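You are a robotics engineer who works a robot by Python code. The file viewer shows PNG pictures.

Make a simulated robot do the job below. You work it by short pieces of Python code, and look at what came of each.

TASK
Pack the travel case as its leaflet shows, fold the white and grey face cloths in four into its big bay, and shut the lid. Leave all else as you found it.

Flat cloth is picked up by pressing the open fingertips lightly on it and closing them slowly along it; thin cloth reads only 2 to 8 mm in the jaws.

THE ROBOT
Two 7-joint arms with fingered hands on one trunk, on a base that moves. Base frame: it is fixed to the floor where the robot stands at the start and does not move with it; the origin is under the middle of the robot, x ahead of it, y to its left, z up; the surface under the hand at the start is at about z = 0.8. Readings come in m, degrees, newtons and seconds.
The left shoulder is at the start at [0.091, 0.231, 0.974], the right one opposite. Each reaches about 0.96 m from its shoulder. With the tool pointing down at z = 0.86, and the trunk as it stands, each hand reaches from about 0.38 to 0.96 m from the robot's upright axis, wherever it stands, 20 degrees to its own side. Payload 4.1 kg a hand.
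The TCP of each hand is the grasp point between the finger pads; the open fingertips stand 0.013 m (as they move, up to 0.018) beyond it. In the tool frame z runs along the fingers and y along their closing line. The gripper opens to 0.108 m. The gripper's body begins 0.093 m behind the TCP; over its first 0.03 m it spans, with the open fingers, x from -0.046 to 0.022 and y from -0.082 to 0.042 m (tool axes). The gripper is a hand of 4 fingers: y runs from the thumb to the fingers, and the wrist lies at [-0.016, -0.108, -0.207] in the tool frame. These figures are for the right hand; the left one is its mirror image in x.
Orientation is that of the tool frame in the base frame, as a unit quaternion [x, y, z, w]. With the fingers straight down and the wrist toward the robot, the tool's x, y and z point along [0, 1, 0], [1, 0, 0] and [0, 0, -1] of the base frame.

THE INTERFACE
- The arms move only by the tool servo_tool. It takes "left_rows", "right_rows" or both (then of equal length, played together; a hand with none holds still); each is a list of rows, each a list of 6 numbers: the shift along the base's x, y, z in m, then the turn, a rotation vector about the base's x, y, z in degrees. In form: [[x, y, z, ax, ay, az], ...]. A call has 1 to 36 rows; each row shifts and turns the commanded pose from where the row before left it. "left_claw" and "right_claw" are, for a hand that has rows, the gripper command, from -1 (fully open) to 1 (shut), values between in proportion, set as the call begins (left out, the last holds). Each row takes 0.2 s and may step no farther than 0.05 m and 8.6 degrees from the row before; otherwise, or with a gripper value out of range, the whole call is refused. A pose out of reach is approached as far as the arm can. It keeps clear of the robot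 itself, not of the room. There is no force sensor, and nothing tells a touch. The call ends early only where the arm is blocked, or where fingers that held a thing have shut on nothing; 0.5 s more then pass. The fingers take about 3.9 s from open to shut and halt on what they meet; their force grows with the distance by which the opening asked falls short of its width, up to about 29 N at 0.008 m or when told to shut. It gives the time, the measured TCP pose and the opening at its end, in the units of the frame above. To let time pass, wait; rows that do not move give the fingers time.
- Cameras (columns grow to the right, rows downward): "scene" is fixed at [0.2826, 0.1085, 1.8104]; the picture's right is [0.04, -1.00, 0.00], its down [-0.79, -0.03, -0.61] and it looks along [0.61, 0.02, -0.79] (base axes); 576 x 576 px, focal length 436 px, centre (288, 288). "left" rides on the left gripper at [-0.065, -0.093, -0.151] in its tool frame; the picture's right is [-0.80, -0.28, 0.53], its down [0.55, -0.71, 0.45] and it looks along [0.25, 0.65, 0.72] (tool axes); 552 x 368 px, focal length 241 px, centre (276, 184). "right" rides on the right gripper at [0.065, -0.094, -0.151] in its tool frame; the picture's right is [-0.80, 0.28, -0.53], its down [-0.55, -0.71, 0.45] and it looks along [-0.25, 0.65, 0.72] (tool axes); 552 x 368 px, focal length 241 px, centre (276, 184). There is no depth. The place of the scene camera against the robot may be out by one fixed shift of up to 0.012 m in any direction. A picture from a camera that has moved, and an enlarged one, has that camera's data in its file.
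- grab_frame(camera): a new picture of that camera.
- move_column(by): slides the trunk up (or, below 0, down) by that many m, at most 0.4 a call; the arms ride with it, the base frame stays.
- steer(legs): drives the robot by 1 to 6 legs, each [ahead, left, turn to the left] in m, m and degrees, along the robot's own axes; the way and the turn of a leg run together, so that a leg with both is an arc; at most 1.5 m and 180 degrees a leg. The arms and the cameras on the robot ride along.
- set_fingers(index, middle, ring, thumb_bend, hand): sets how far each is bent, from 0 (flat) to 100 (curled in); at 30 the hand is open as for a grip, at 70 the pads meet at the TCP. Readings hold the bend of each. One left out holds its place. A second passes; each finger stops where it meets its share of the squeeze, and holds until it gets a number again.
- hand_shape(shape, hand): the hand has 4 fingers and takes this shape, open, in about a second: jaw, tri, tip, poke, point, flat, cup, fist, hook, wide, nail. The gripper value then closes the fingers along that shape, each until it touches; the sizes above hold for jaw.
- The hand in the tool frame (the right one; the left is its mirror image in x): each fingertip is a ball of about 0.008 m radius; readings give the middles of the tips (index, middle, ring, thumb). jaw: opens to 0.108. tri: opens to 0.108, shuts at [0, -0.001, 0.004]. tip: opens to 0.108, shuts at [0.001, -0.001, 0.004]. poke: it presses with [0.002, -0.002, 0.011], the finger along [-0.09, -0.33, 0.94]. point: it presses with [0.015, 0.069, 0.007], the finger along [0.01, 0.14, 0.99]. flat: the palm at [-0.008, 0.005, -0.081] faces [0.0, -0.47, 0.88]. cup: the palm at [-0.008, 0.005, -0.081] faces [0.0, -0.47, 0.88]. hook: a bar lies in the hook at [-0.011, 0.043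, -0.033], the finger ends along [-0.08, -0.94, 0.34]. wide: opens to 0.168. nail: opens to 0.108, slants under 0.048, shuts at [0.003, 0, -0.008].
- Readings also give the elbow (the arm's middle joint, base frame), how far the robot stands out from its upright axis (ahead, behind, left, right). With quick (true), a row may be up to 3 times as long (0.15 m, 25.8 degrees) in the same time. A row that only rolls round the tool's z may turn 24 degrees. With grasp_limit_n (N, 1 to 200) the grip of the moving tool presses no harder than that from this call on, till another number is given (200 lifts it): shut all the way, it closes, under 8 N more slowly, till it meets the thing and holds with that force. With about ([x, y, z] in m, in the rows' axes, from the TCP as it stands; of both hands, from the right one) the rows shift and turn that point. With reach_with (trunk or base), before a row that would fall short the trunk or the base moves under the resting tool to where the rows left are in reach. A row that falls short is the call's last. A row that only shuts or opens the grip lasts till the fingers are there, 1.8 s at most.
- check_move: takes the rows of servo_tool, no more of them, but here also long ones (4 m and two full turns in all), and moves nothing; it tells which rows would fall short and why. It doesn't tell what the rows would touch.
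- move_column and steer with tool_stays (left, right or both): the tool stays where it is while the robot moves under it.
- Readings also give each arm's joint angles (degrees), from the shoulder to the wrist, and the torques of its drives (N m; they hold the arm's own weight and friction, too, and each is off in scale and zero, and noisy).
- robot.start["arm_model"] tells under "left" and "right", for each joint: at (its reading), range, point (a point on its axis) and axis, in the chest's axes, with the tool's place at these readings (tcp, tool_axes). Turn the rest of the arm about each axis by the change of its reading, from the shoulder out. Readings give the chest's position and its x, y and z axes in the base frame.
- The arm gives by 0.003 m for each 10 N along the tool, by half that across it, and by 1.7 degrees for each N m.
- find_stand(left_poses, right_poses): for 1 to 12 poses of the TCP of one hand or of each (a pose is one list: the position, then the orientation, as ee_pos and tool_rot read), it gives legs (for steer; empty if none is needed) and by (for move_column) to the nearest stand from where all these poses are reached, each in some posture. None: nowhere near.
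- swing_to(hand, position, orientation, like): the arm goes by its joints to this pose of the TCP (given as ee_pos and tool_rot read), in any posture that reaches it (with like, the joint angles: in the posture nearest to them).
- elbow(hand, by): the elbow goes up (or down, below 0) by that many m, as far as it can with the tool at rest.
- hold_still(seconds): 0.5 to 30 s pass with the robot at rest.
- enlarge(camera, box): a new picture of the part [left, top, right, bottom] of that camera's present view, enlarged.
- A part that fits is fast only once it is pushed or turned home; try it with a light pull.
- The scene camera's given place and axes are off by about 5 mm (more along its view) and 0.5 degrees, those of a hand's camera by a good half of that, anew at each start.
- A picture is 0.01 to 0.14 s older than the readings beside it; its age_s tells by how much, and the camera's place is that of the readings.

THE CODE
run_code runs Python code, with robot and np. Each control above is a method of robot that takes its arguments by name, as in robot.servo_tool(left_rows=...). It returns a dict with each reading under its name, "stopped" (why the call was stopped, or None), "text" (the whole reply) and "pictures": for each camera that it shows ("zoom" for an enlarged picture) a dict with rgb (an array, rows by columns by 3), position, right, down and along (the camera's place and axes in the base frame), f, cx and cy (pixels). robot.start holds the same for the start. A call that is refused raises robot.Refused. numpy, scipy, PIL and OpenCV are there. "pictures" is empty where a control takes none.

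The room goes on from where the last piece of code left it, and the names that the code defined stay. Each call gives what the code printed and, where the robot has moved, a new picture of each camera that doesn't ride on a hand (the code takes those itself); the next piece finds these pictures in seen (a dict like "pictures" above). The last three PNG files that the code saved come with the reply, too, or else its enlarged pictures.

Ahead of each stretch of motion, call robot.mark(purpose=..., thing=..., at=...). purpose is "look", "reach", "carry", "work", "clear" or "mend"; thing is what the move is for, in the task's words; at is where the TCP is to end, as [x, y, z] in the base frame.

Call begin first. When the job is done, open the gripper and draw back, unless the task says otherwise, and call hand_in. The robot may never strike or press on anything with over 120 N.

Request:
begin()

```text
The code runs in /workdir/runs/start0.
time: 0.0
left_ee_pos: [0.6084, 0.2912, 1.123]
left_tool_rot: [0.706, 0.708, -0.001, -0.001]
left_grip_width: 0.1078
left_shape: jaw
left_bend: [30.0, 30.0, 30.0, 30.0]
left_fingertips: [[-0.0094, 0.0609, 0.0039], [0.01, 0.0616, 0.0038], [0.0274, 0.0618, -0.0006], [0.007, -0.0608, 0.0019]]
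left_joint angles: [104.0, 76.0, -55.2, 104.2, 91.3, -96.9, 53.0]
left_joint torques: [19.12, 1.43, 7.27, -3.24, -1.52, 0.52, 0.06]
left_elbow: [0.301, 0.511, 1.1349]
right_ee_pos: [0.6419, -0.2621, 1.1547]
right_tool_rot: [0.707, 0.707, -0.001, -0.001]
right_grip_width: 0.1078
right_shape: jaw
right_bend: [30.0, 30.0, 30.0, 30.0]
right_fingertips: [[0.0084, 0.0614, 0.0038], [-0.0096, 0.062, 0.0036], [-0.0285, 0.062, -0.0004], [-0.0067, -0.061, 0.0023]]
right_joint angles: [105.1, 63.7, -46.5, 69.0, -101.4, 103.9, -153.3]
right_joint torques: [20.59, 3.77, 5.82, -4.55, 0.75, -0.43, 0.0]
right_elbow: [0.356, -0.454, 1.142]
trunk travel left (down, up): [-0.455, 0.485]
robot x, y, heading: [-0.0011, 0.0008, -0.0]
stands out: [0.72, 0.29, 0.58, 0.53]
chest position: [0.0039, 0.0001, 0.948]
chest axes: [[1.0, 0.0001, -0.0041], [-0.0001, 1.0, -0.0001], [0.0041, 0.0001, 1.0]]
at 0 s; pictures: scene
```

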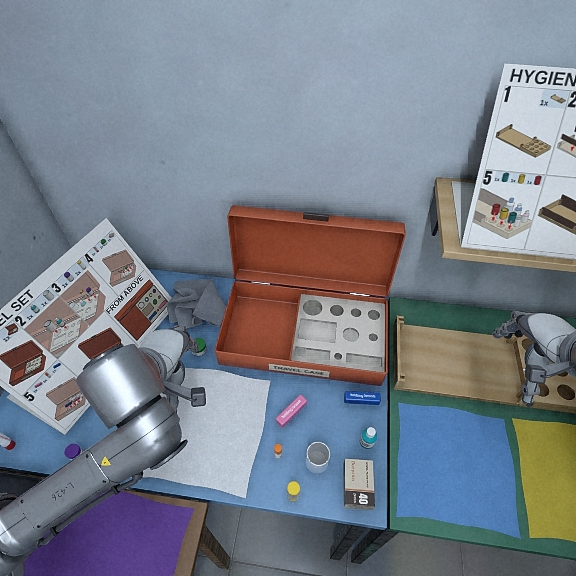

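```python
from PIL import Image
import json
def save(p,name,scale=1):
    im=Image.fromarray(np.asarray(p['rgb']).astype('uint8'))
    if scale!=1: im=im.resize((int(im.width*scale),int(im.height*scale)),Image.LANCZOS)
    im.save(name)
def zoom(cam,box,name,scale=1):
    r=robot.enlarge(camera=cam,box=box); p=r['pictures']['zoom']; save(p,name,scale); return p
def grab(cam,name=None,scale=1):
    r=robot.grab_frame(camera=cam); p=r['pictures'][cam]
    if name: save(p,name,scale)
    return p
print(robot.start.keys())
s0=grab('scene')
print({k:v for k,v in s0.items() if k!='rgb'})
z1=zoom('scene',[0,210,200,440],'a.png')
print({k:v for k,v in z1.items() if k!='rgb'}, z1['rgb'].shape)
l0=grab('left','b.png',2)
r0=grab('right','c.png',2)
print(robot.start['arm_model'])
```

```text
dict_keys(['stopped', 'text', 'time', 'left_ee_pos', 'left_tool_rot', 'left_grip_width', 'left_shape', 'left_bend', 'left_fingertips', 'left_joint angles', 'left_joint torques', 'left_elbow', 'right_ee_pos', 'right_tool_rot', 'right_grip_width', 'right_shape', 'right_bend', 'right_fingertips', 'right_joint angles', 'right_joint torques', 'right_elbow', 'trunk travel left (down, up)', 'robot x, y, heading', 'stands out', 'chest position', 'chest axes', 'pictures', 'arm_model'])
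{'position': array([0.2826, 0.1085, 1.8104]), 'right': array([ 0.0405, -0.9992,  0.    ]), 'down': array([-0.7904, -0.032 , -0.6117]), 'along': array([ 0.6112,  0.0248, -0.7911]), 'f': 436.3, 'cx': 288.0, 'cy': 288.0, 'age_s': 0.041}
{'position': array([0.2826, 0.1085, 1.8104]), 'right': array([ 0.0405, -0.9992,  0.    ]), 'down': array([-0.7904, -0.032 , -0.6117]), 'along': array([ 0.6112,  0.0248, -0.7911]), 'f': 1092.6, 'cx': 721.3, 'cy': 195.3, 'age_s': 0.041} (576, 576, 3)
{'left': {'at': [103.98, 76.02, -55.21, 104.21, 91.35, -96.9, 53.02], 'range': [[-66.0, 170.0], [-23.0, 147.0], [-147.0, 147.0], [2.0, 144.0], [-164.0, 164.0], [-115.0, 115.0], [-172.0, 172.0]], 'point': [[0.0661, 0.1655, 0.0006], [0.0871, 0.2312, 0.0265], [0.1446, 0.3208, 0.0695], [0.2959, 0.5104, 0.1878], [0.3579, 0.4457, 0.252], [0.4895, 0.3071, 0.3865], [0.5229, 0.3071, 0.3428]], 'axis': [[0.0012, -0.9553, -0.2956], [-0.2454, -0.2869, 0.926], [-0.5007, -0.7804, -0.3745], [0.6751, -0.0814, -0.7332], [-0.4022, 0.7926, -0.4583], [-0.6341, -0.6023, -0.485], [-0.6073, -0.0003, 0.7945]], 'slides': [False, False, False, False, False, False, False], 'tcp': [0.5992, 0.2909, 0.1803], 'tool_axes': [[-0.0009, 1.0, -0.0003], [1.0, 0.0009, 0.0069], [0.0069, -0.0003, -1.0]]}, 'right': {'at': [105.07, 63.73, -46.53, 69.0, -101.45, 103.9, -153.3], 'range': [[-66.0, 170.0], [-23.0, 147.0], [-147.0, 147.0], [2.0, 144.0], [-164.0, 164.0], [-115.0, 115.0], [-172.0, 172.0]], 'point': [[0.0661, -0.1658, 0.0006], [0.087, -0.2313, 0.0268], [0.1631, -0.3049, 0.0714], [0.351, -0.4541, 0.1949], [0.4242, -0.4349, 0.2751], [0.5228, -0.2786, 0.4183], [0.5562, -0.2786, 0.3746]], 'axis': [[-0.0012, -0.9554, 0.2954], [0.2637, -0.2853, -0.9215], [0.6626, -0.6407, 0.388], [-0.6737, -0.2834, 0.6825], [0.543, 0.4366, 0.7173], [-0.3576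, 0.8931, -0.2729], [0.6071, 0.0003, -0.7946]], 'slides': [False, False, False, False, False, False, False], 'tcp': [0.6324, -0.2624, 0.2121], 'tool_axes': [[-0.0007, 1.0, -0.0002], [1.0, 0.0007, 0.0067], [0.0067, -0.0002, -1.0]]}}
at 0 s; pictures: a.png, b.png, c.png
```

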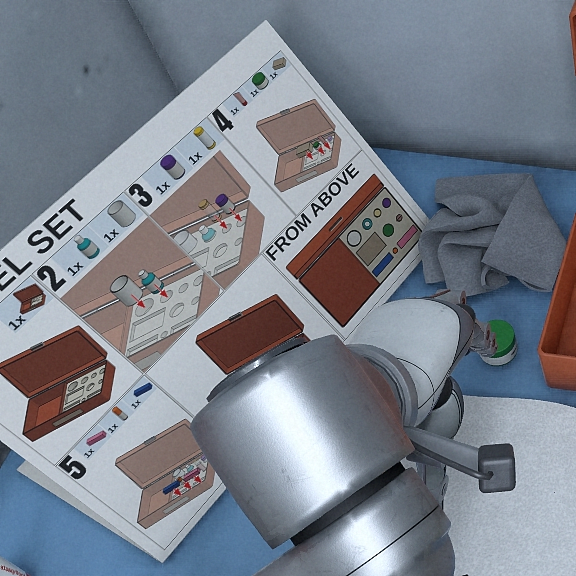

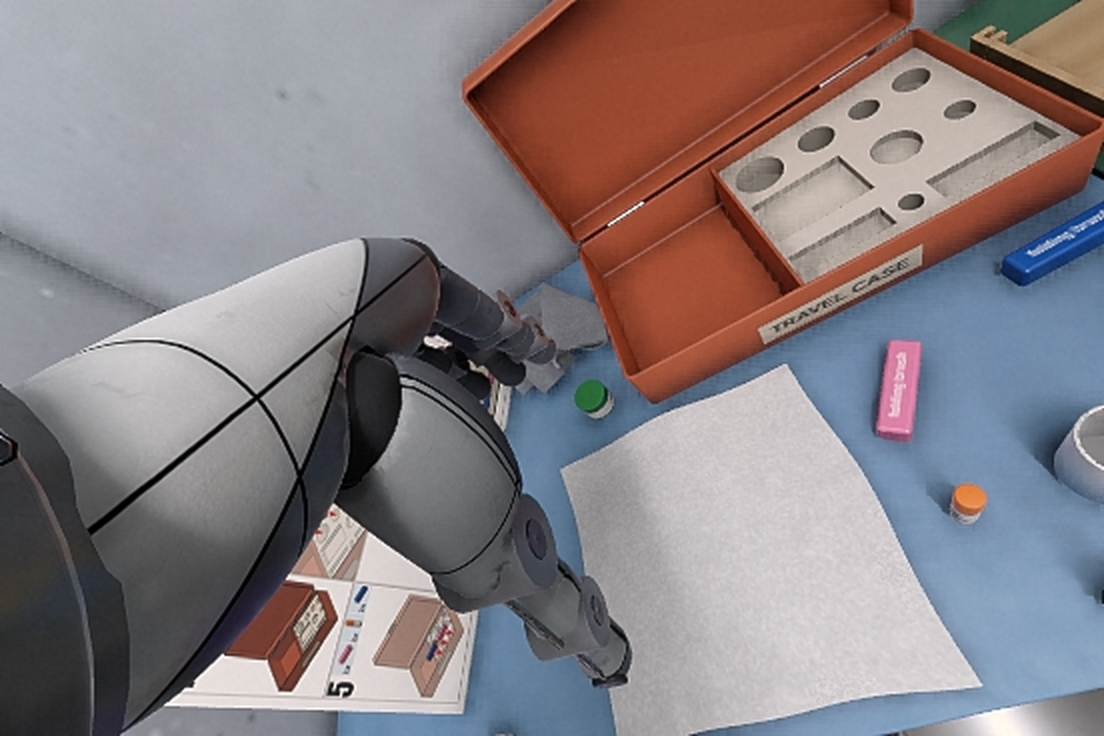

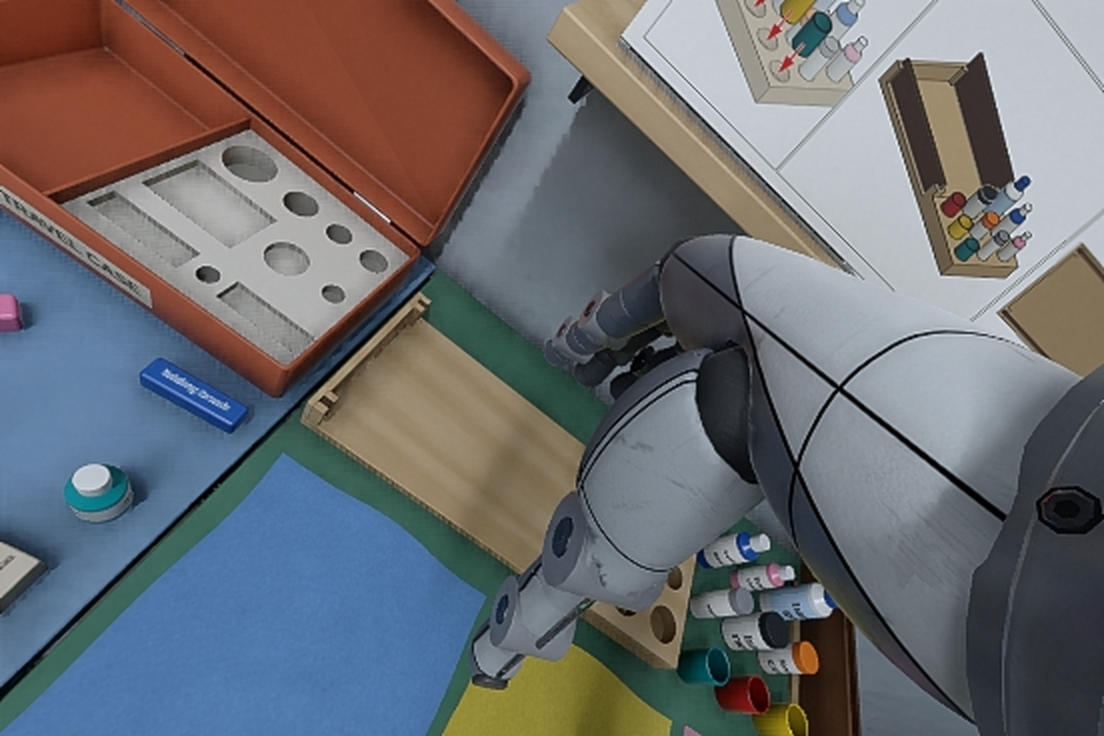

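```python
z=zoom('scene',[90,265,180,355],'a.png',2)
z=zoom('scene',[5,260,95,350],'b.png',2)
z=zoom('scene',[45,215,135,305],'c.png',2)
```

```text
at 0 s; pictures: a.png, b.png, c.png
```

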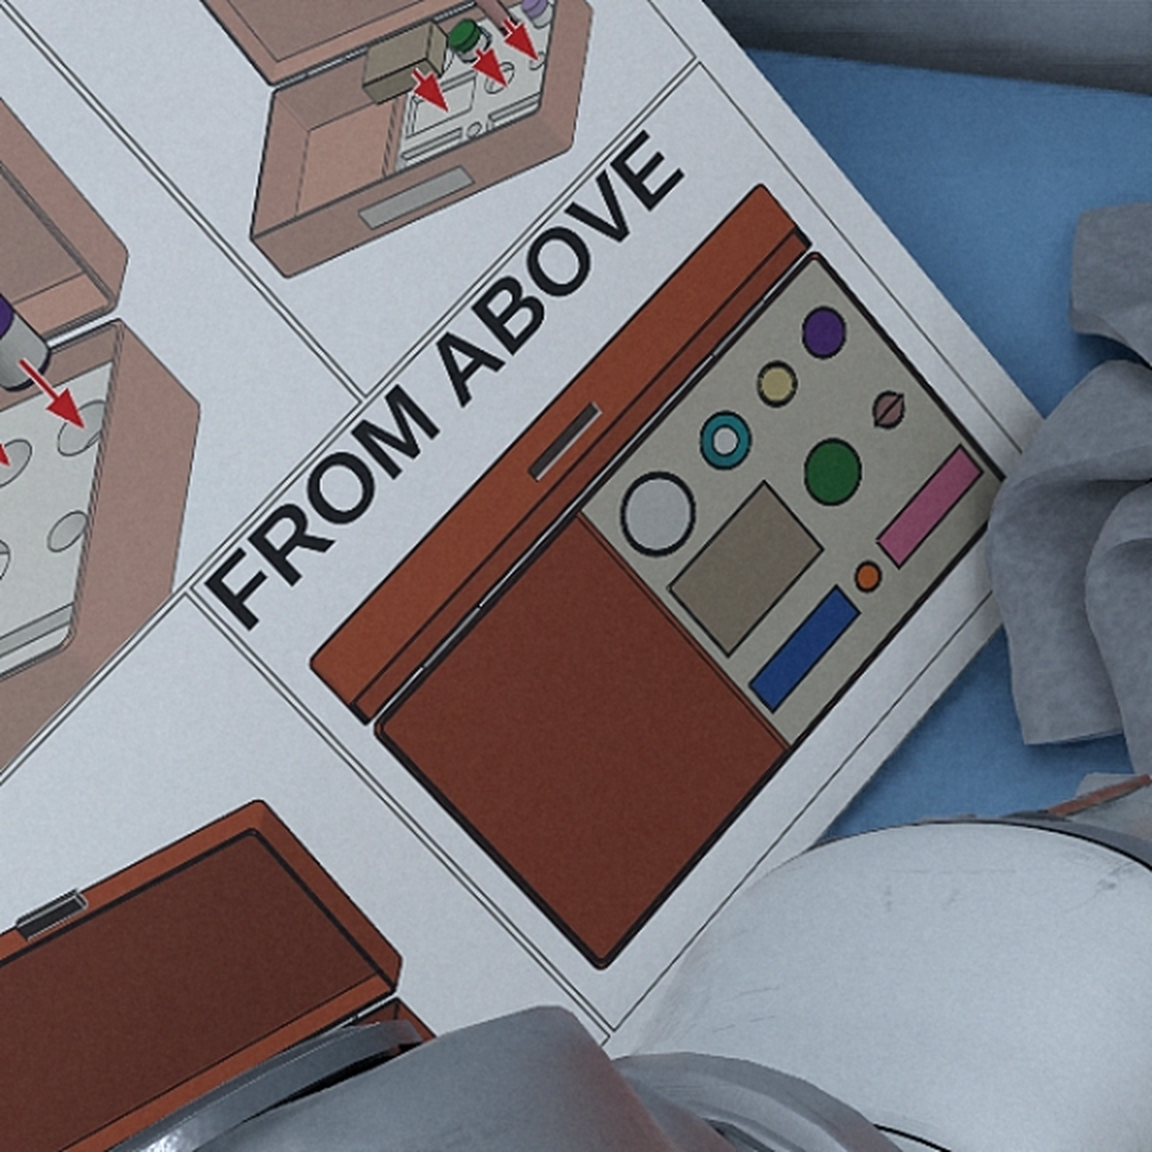

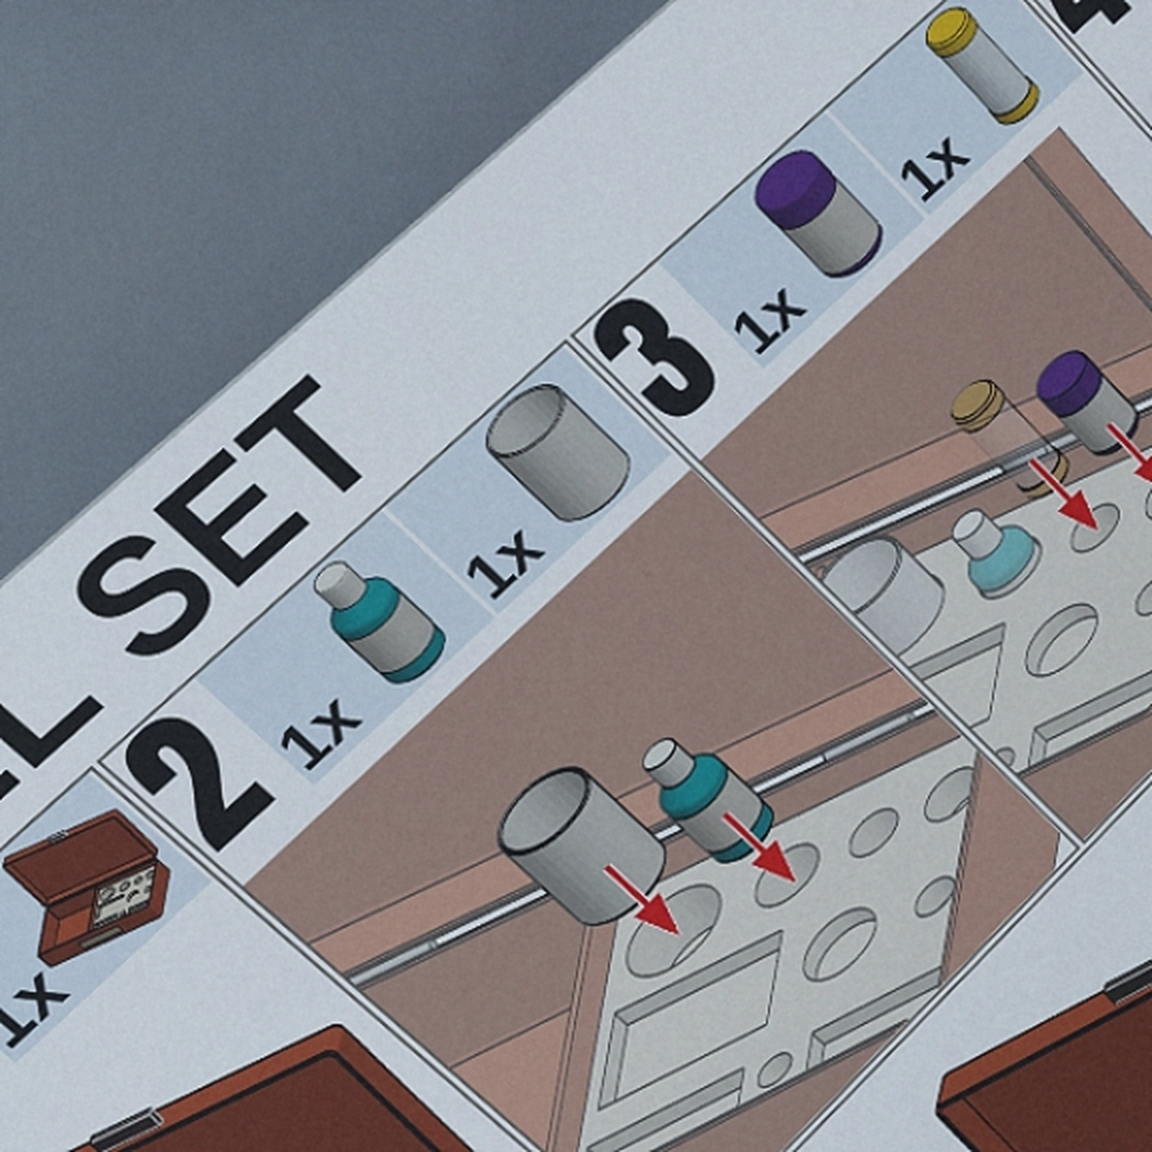

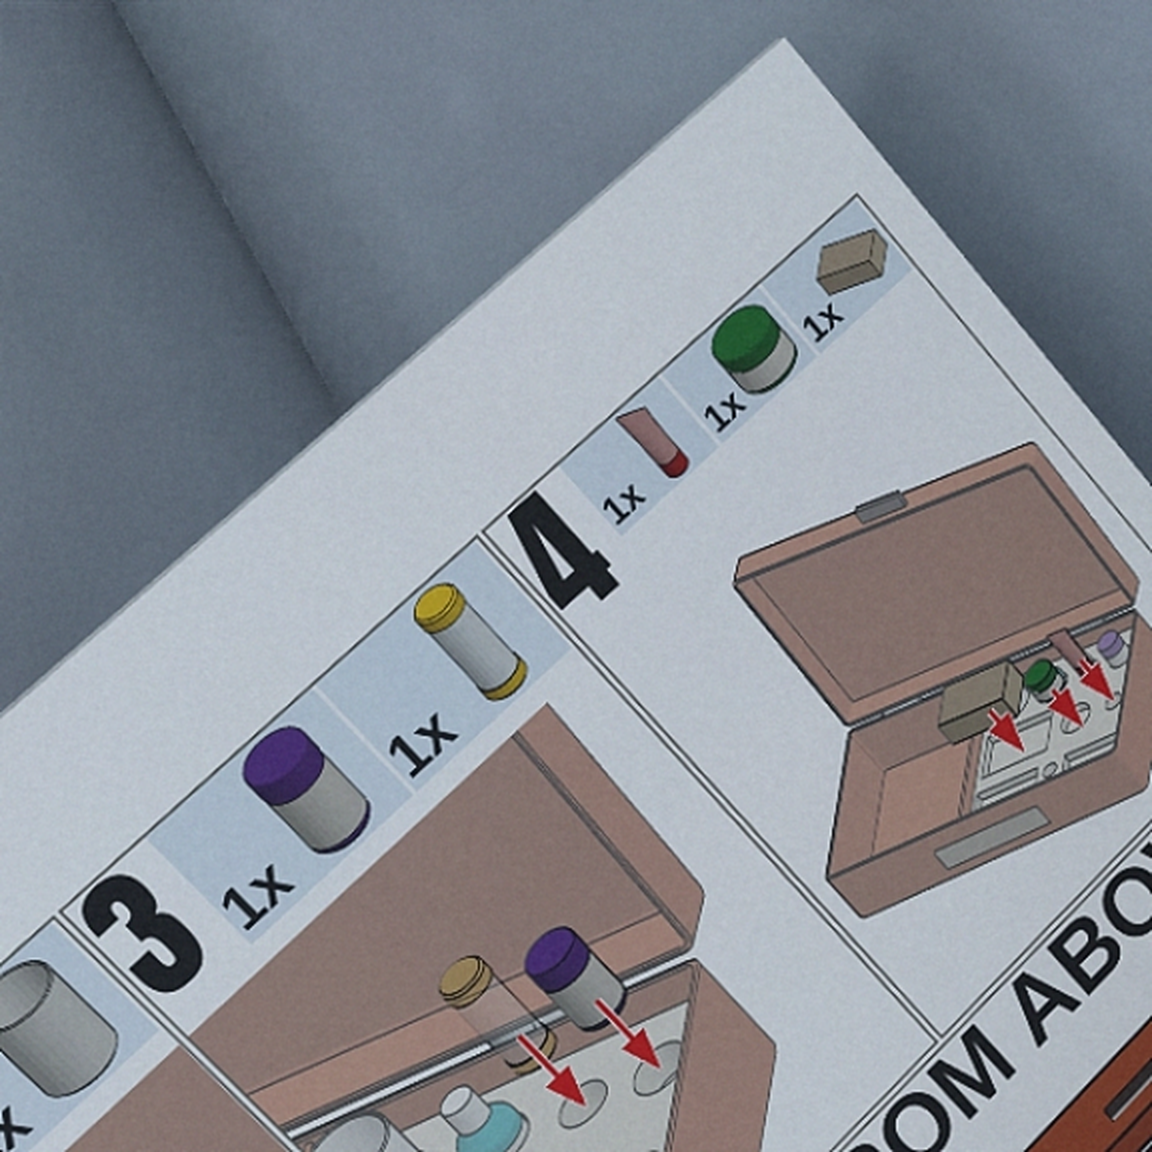

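```python
z=zoom('scene',[5,345,100,440],'a.png',2)
z=zoom('scene',[275,275,400,400],'b.png',2)
z=zoom('scene',[260,380,400,520],'c.png',2)
```

```text
at 0 s; pictures: a.png, b.png, c.png
```

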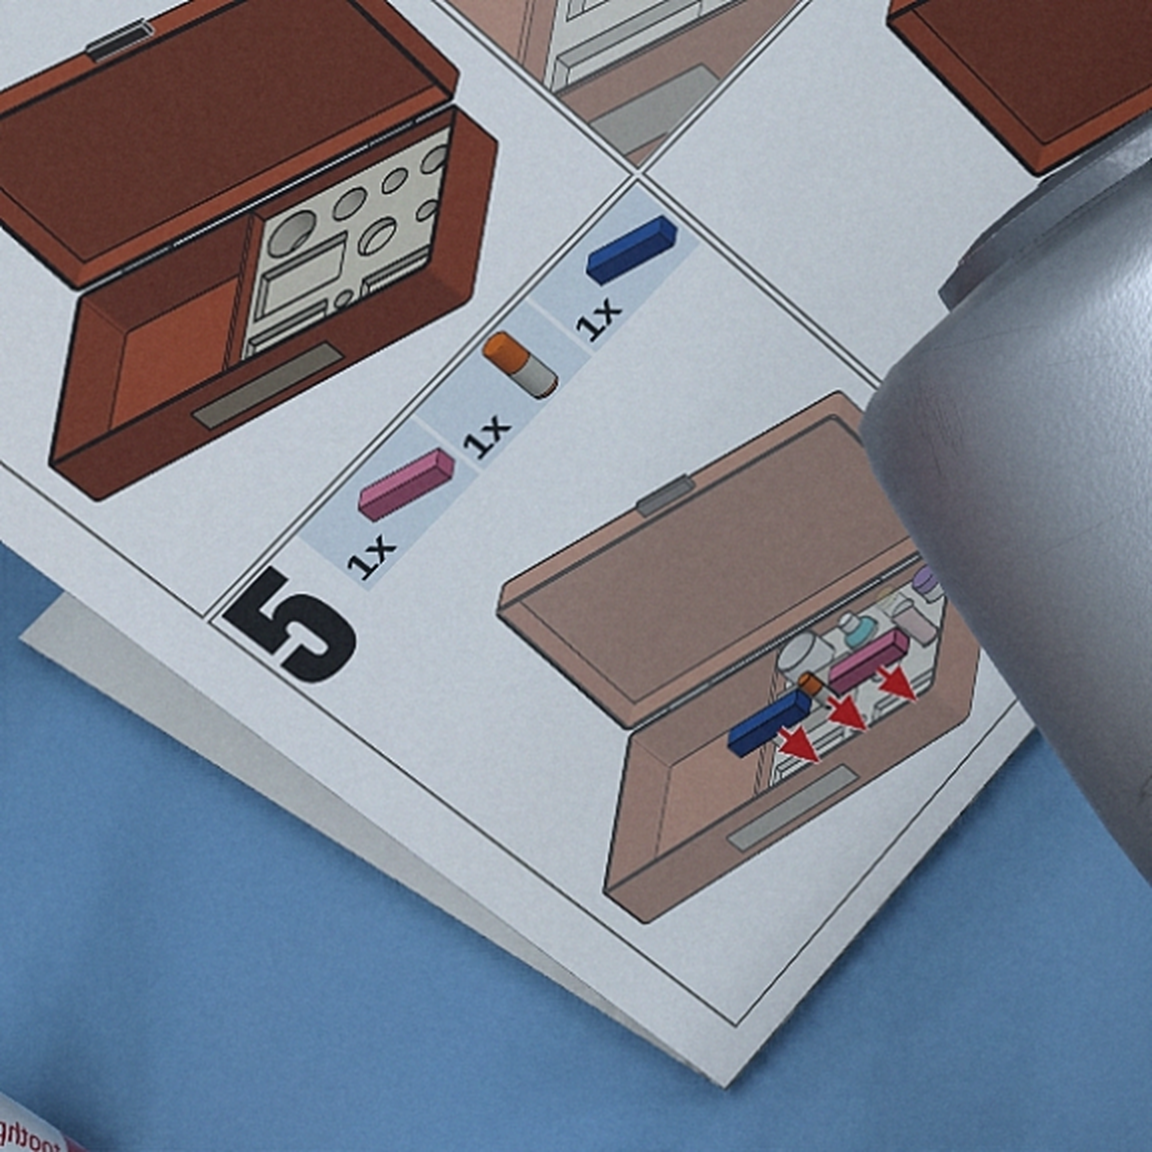

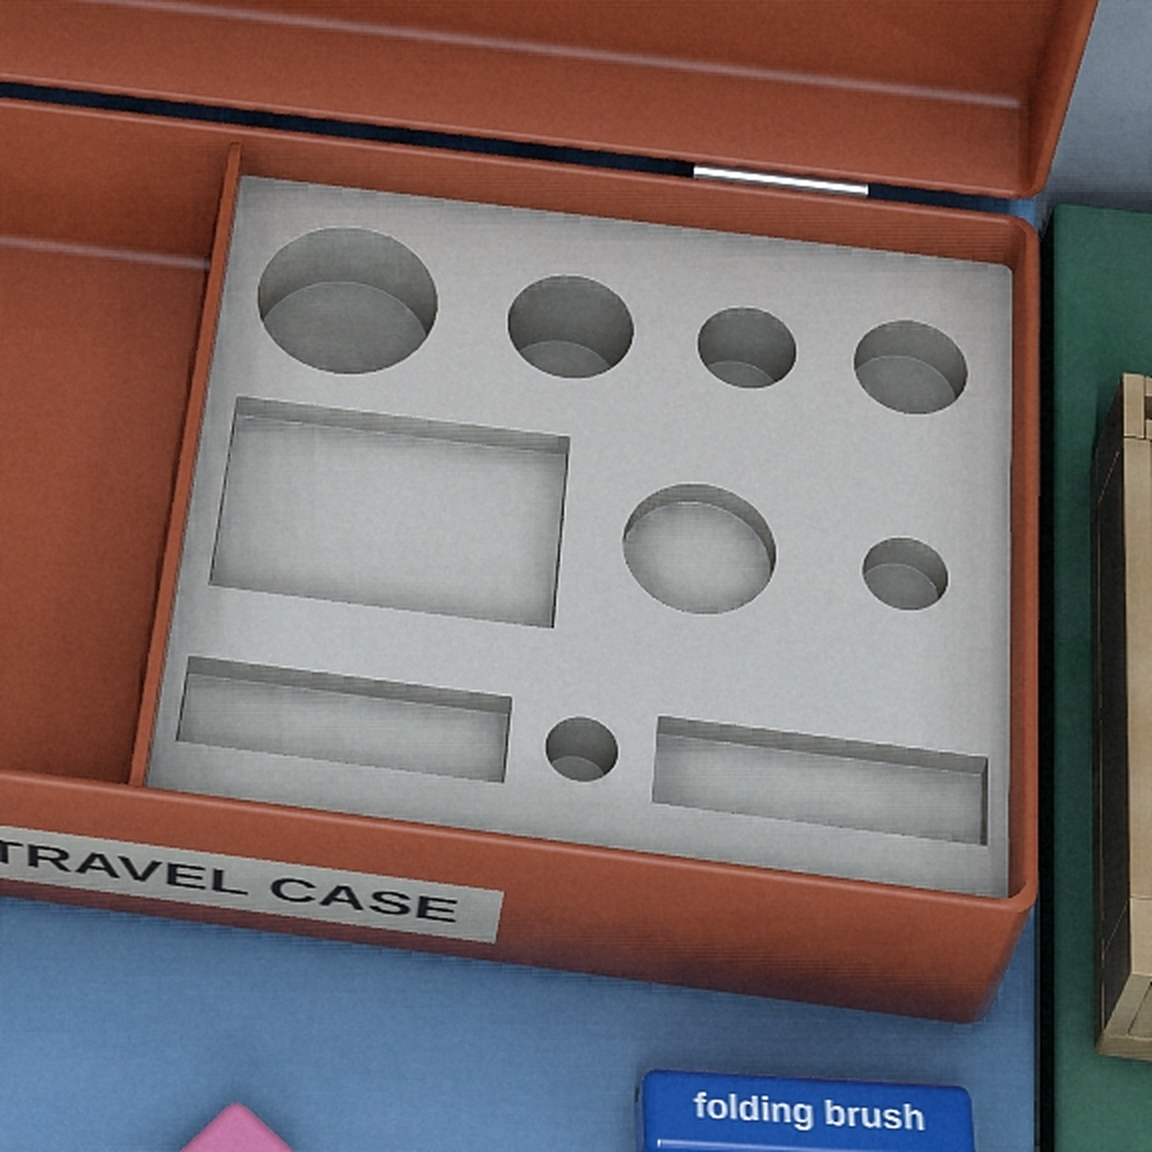

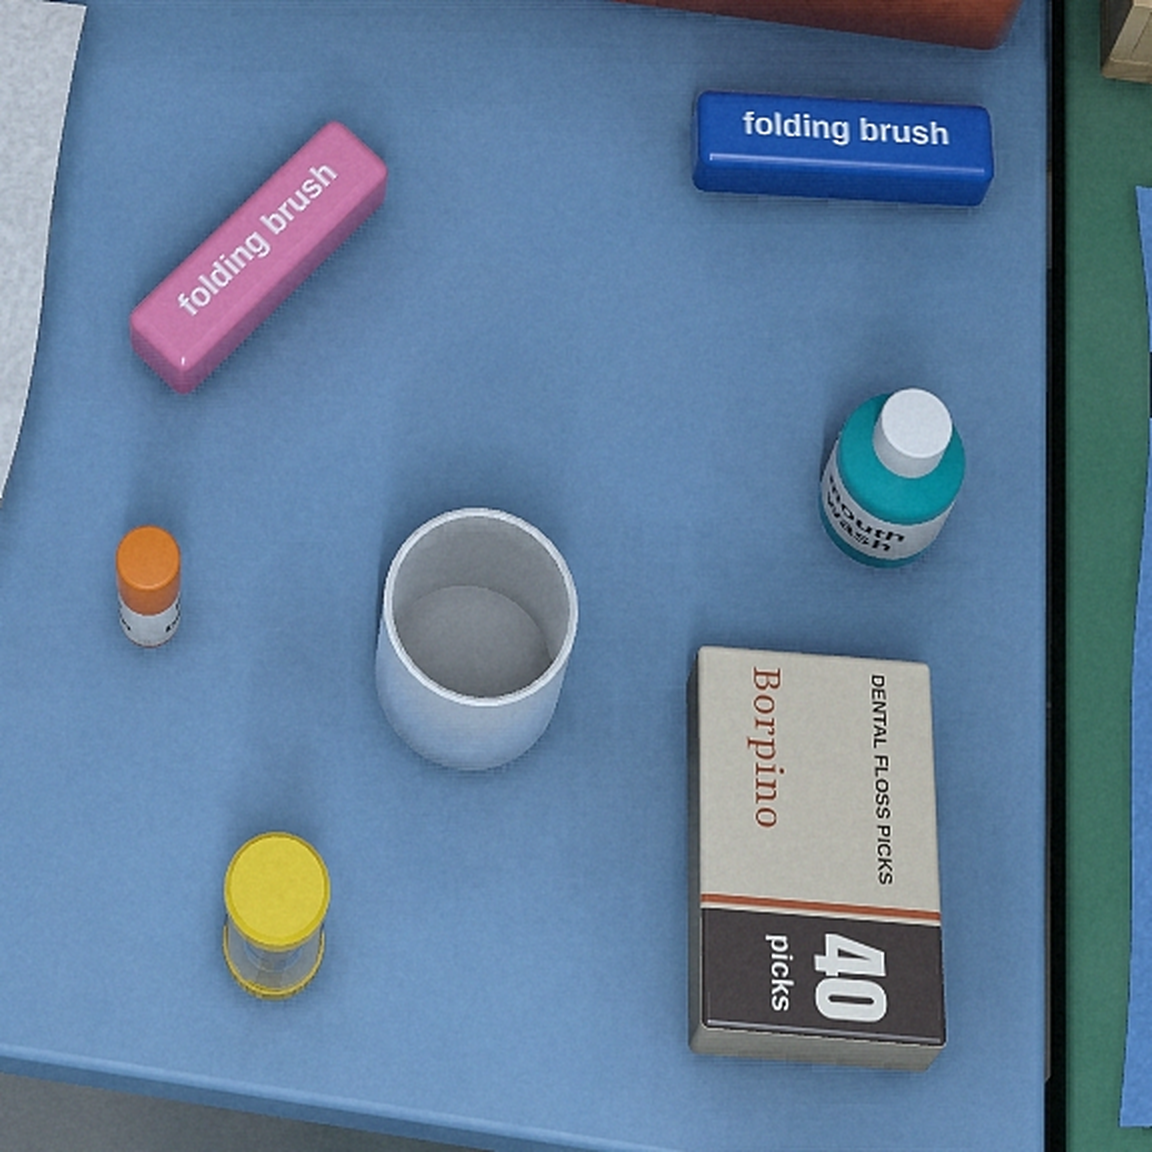

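```python
z=zoom('scene',[0,400,110,510],'a.png',2)
z=zoom('scene',[145,265,245,365],'b.png',2)
save(s0,'c.png',2)
```

```text
at 0 s; pictures: a.png, b.png, c.png
```

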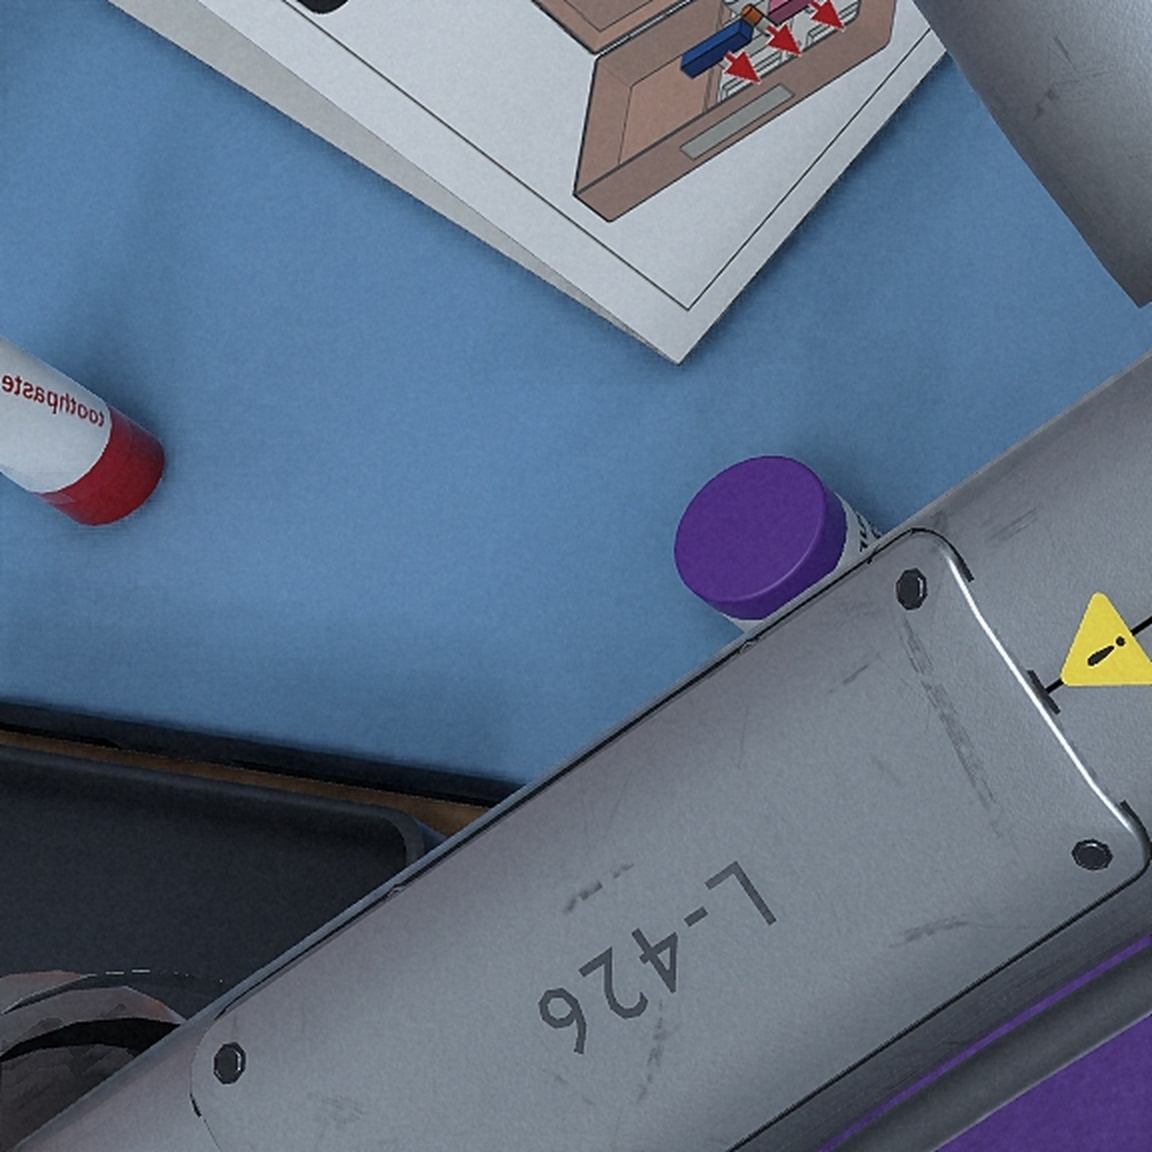

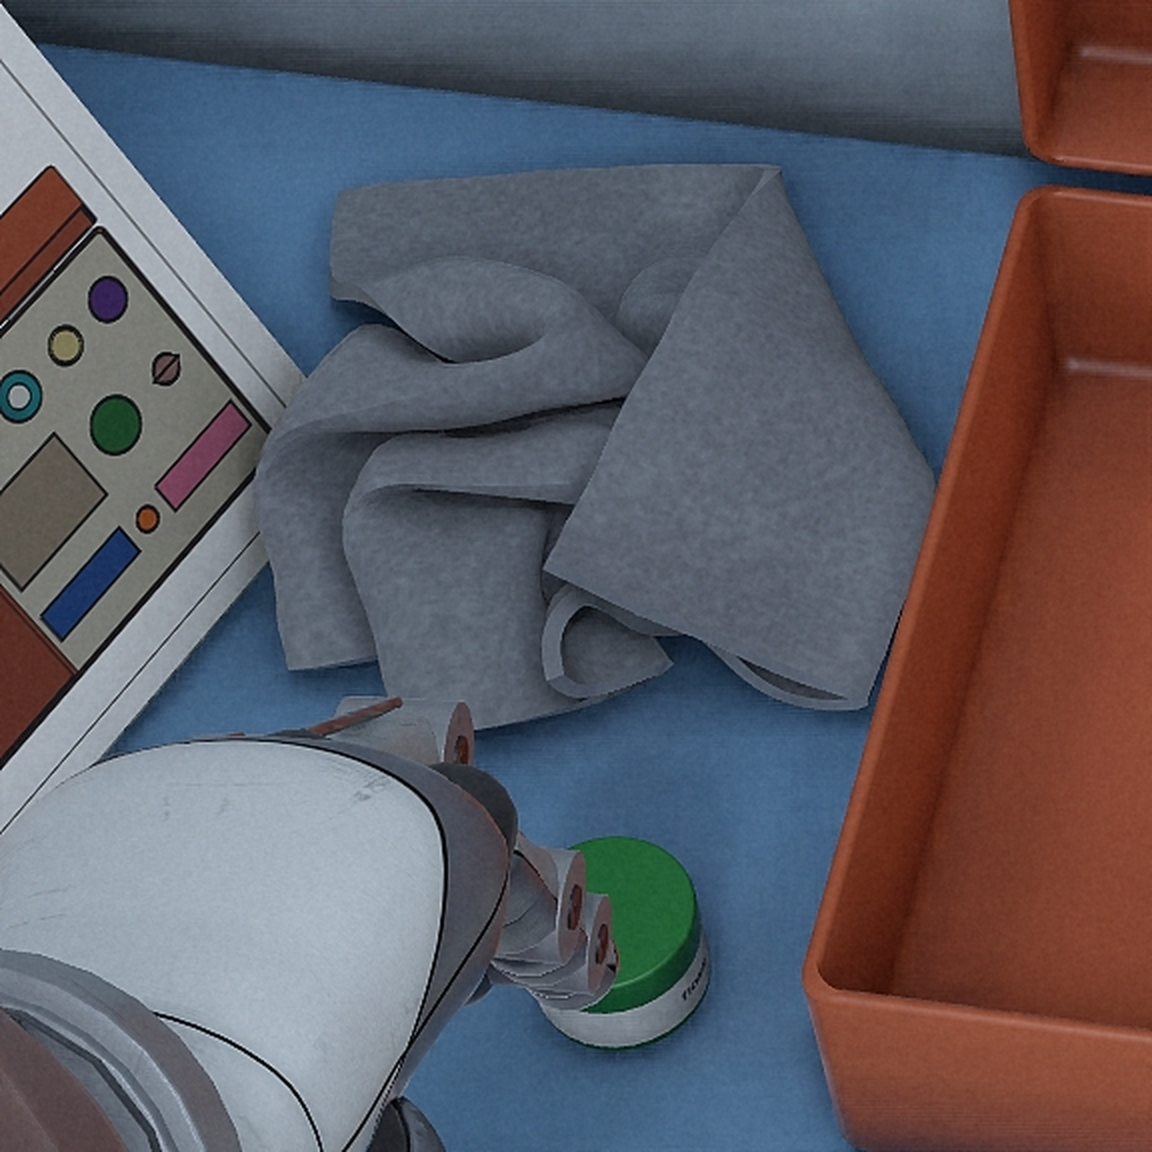

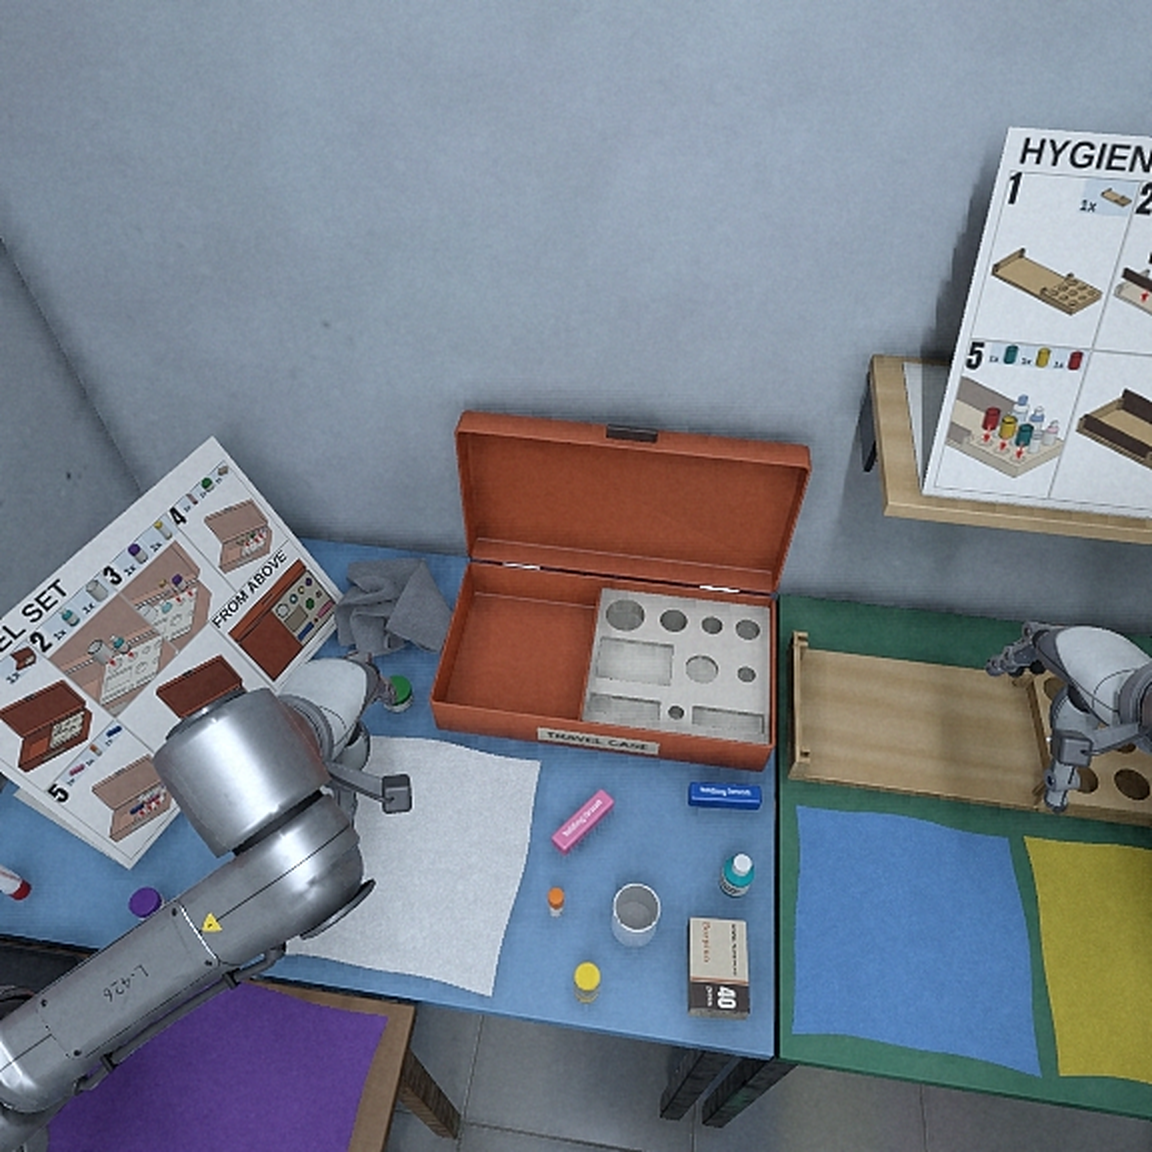

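```python
from scipy.spatial.transform import Rotation as Rot
import cv2
np.set_printoptions(precision=4,suppress=True,linewidth=160)
def ray(p,u,v):
    d=np.array(p['along'])+np.array(p['right'])*(u-p['cx'])/p['f']+np.array(p['down'])*(v-p['cy'])/p['f']
    return np.array(p['position']),d/np.linalg.norm(d)
def onz(p,u,v,z):
    o,d=ray(p,u,v); return o+d*(z-o[2])/d[2]
def proj(p,X):
    X=np.asarray(X,float)-np.array(p['position'])
    w=X@np.array(p['along'])
    return np.stack([p['cx']+p['f']*(X@np.array(p['right']))/w,p['cy']+p['f']*(X@np.array(p['down']))/w],-1)
def tri(obs):
    A=np.zeros((3,3));b=np.zeros(3);R=[]
    for p,u,v in obs:
        o,d=ray(p,u,v);M=np.eye(3)-np.outer(d,d);A+=M;b+=M@o;R.append((o,M))
    X=np.linalg.solve(A,b)
    return X,[round(float(np.linalg.norm(M@(X-o))),4) for o,M in R]
zs=zoom('scene',[275,275,400,400],'a.png',1)
zl=zoom('left',[345,5,552,160],'b.png',2)
zr=zoom('right',[15,45,225,200],'c.png',2)
for p in (zl,zr): print({k:v for k,v in p.items() if k!='rgb'},p['rgb'].shape)
```

```text
{'position': array([0.516 , 0.2254, 1.2737]), 'right': array([-0.2834, -0.7973, -0.533 ]), 'down': array([-0.7065,  0.5493, -0.4461]), 'along': array([ 0.6484,  0.2502, -0.7189]), 'f': 572.1, 'cx': -103.3, 'cy': 425.0, 'age_s': 0.033} (368, 552, 3)
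{'position': array([ 0.548 , -0.1972,  1.3058]), 'right': array([ 0.284 , -0.7987,  0.5305]), 'down': array([-0.7064, -0.5484, -0.4475]), 'along': array([ 0.6484, -0.2477, -0.72  ]), 'f': 572.1, 'cx': 646.4, 'cy': 330.0, 'age_s': 0.036} (368, 552, 3)
at 0 s; pictures: a.png, b.png, c.png
```

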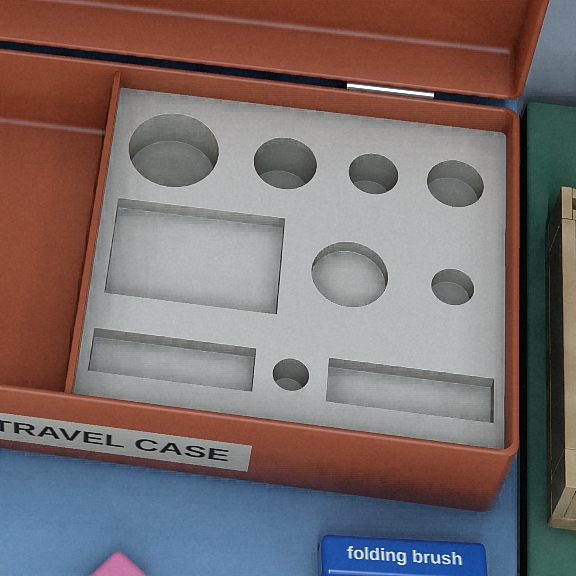

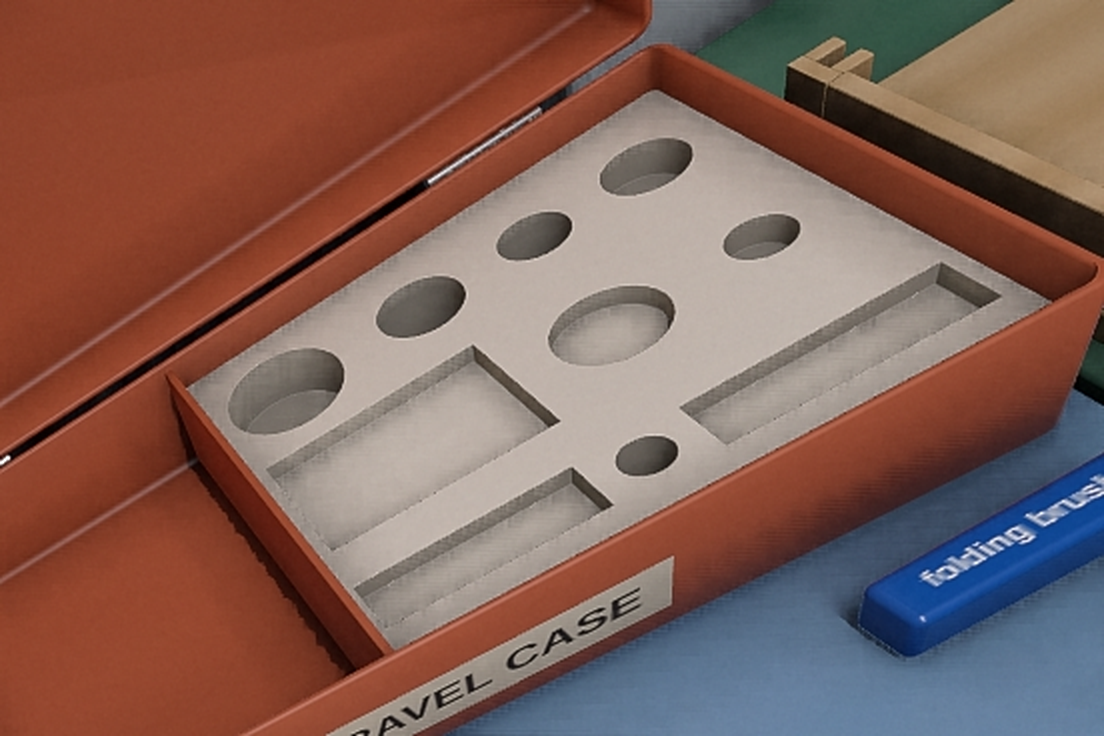

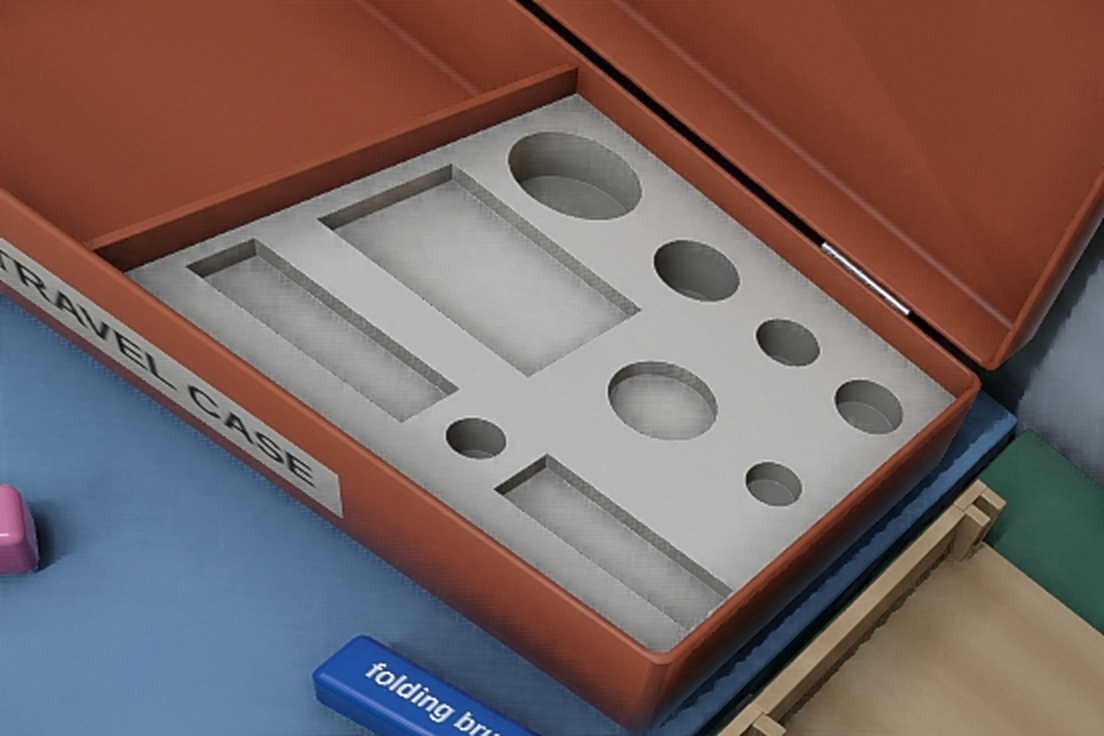

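```python
F={ 'boxBL':[(236,397),(267,471),(452,164)],'boxBR':[(570,437),(474,345),(641,310)],'boxFR':[(553,627),(560,424),(528,376)],'boxFL':[(210,584),(333,550),(317,220)],
'bluBL':[(189,657),(354,589),(255,239)],'bluBR':[(512,697),(572,467),(459,388)],'bluFR':[(503,782),(613,505),(402,422)],'bluFL':[(176,740),(388,628),(186,266)],
'pnkBL':[(657,715),(680,408),(547,454)],'pnkFL':[(652,801),(724,444),(495,490)],'pnkBR':[(988,757),(941,263),None],'pnkFR':[(986,845),(1001,296),None],
'cup':[(348,300),(287,391),(575,175)],'mw':[(571,326),(421,307),(696,270)],'yel':[(747,347),(534,236),(788,342)],'pur':[(911,367),(646,167),(869,407)],'grn':[(699,549),(612,325),(663,400)],'tube':[(905,573),(762,237),(774,484)],'org':[(581,749),(647,456),(476,438)],
'labT':[(504,891),(674,556),(337,475)],'labB':[(495,943),(671,604),(343,517)]}
for k,v in F.items():
    obs=[(p,q[0]/2,q[1]/2) for p,q in zip((zs,zl,zr),v) if q]
    X,e=tri(obs); X2,e2=tri(obs[1:]) if len(obs)==3 else (None,None)
    print(k,X,e,X2,e2)
```

```text
boxBL [0.9212 0.0928 0.8526] [0.0088, 0.0062, 0.0043] [0.9172 0.0874 0.8557] [0.002, 0.002]
boxBR [ 0.91   -0.0016  0.8547] [0.0085, 0.0053, 0.0046] [ 0.9071 -0.0061  0.8565] [0.0019, 0.0019]
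boxFR [0.8486 0.0052 0.8535] [0.0079, 0.0048, 0.0042] [0.8463 0.0009 0.855 ] [0.0014, 0.0014]
boxFL [0.8587 0.0988 0.8534] [0.0085, 0.006, 0.0046] [0.8554 0.0936 0.8562] [0.0023, 0.0023]
bluBL [0.8362 0.104  0.8523] [0.0083, 0.0059, 0.0042] [0.8333 0.0988 0.855 ] [0.002, 0.002]
bluBR [0.826  0.0168 0.8545] [0.008, 0.0049, 0.0043] [0.8239 0.0124 0.8561] [0.0017, 0.0017]
bluFR [0.8007 0.0195 0.8538] [0.008, 0.005, 0.0045] [0.7989 0.015  0.8553] [0.0019, 0.0019]
bluFL [0.8099 0.1065 0.8533] [0.0086, 0.006, 0.0041] [0.8071 0.1011 0.856 ] [0.0017, 0.0017]
pnkBL [ 0.8217 -0.0224  0.8545] [0.0083, 0.0048, 0.0047] [ 0.8197 -0.0269  0.8556] [0.0016, 0.0016]
pnkFL [ 0.7968 -0.0199  0.8535] [0.0079, 0.0047, 0.0049] [ 0.7953 -0.0243  0.8546] [0.0022, 0.0022]
pnkBR [ 0.8012 -0.0982  0.8751] [0.0022, 0.0022] None None
pnkFR [ 0.776  -0.0951  0.8756] [0.0015, 0.0015] None None
cup [0.9546 0.0611 0.8549] [0.0088, 0.0061, 0.0045] [0.9503 0.0561 0.8578] [0.0021, 0.0021]
mw [ 0.9478 -0.0029  0.8553] [0.0085, 0.0054, 0.0047] [ 0.9445 -0.0073  0.8572] [0.0021, 0.0021]
yel [ 0.9426 -0.0531  0.8554] [0.0084, 0.0049, 0.0048] [ 0.94   -0.0574  0.8568] [0.002, 0.002]
pur [ 0.9371 -0.0995  0.8557] [0.0083, 0.0045, 0.005] [ 0.9349 -0.1036  0.8565] [0.002, 0.002]
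grn [ 0.8741 -0.0361  0.8556] [0.0083, 0.0048, 0.0047] [ 0.872  -0.0405  0.8568] [0.0018, 0.0018]
tube [ 0.8685 -0.0923  0.8555] [0.0081, 0.0043, 0.0049] [ 0.8669 -0.0965  0.8561] [0.0016, 0.0016]
org [ 0.8109 -0.0014  0.8545] [0.008, 0.0048, 0.0045] [ 0.8091 -0.0059  0.8558] [0.0017, 0.0017]
labT [0.7707 0.0197 0.8496] [0.0078, 0.0047, 0.0044] [0.769  0.0153 0.8509] [0.0017, 0.0017]
labB [0.7709 0.0199 0.82  ] [0.0077, 0.0048, 0.0043] [0.7695 0.0155 0.8215] [0.0017, 0.0017]
at 0 s; pictures: none, as the robot has not moved
```

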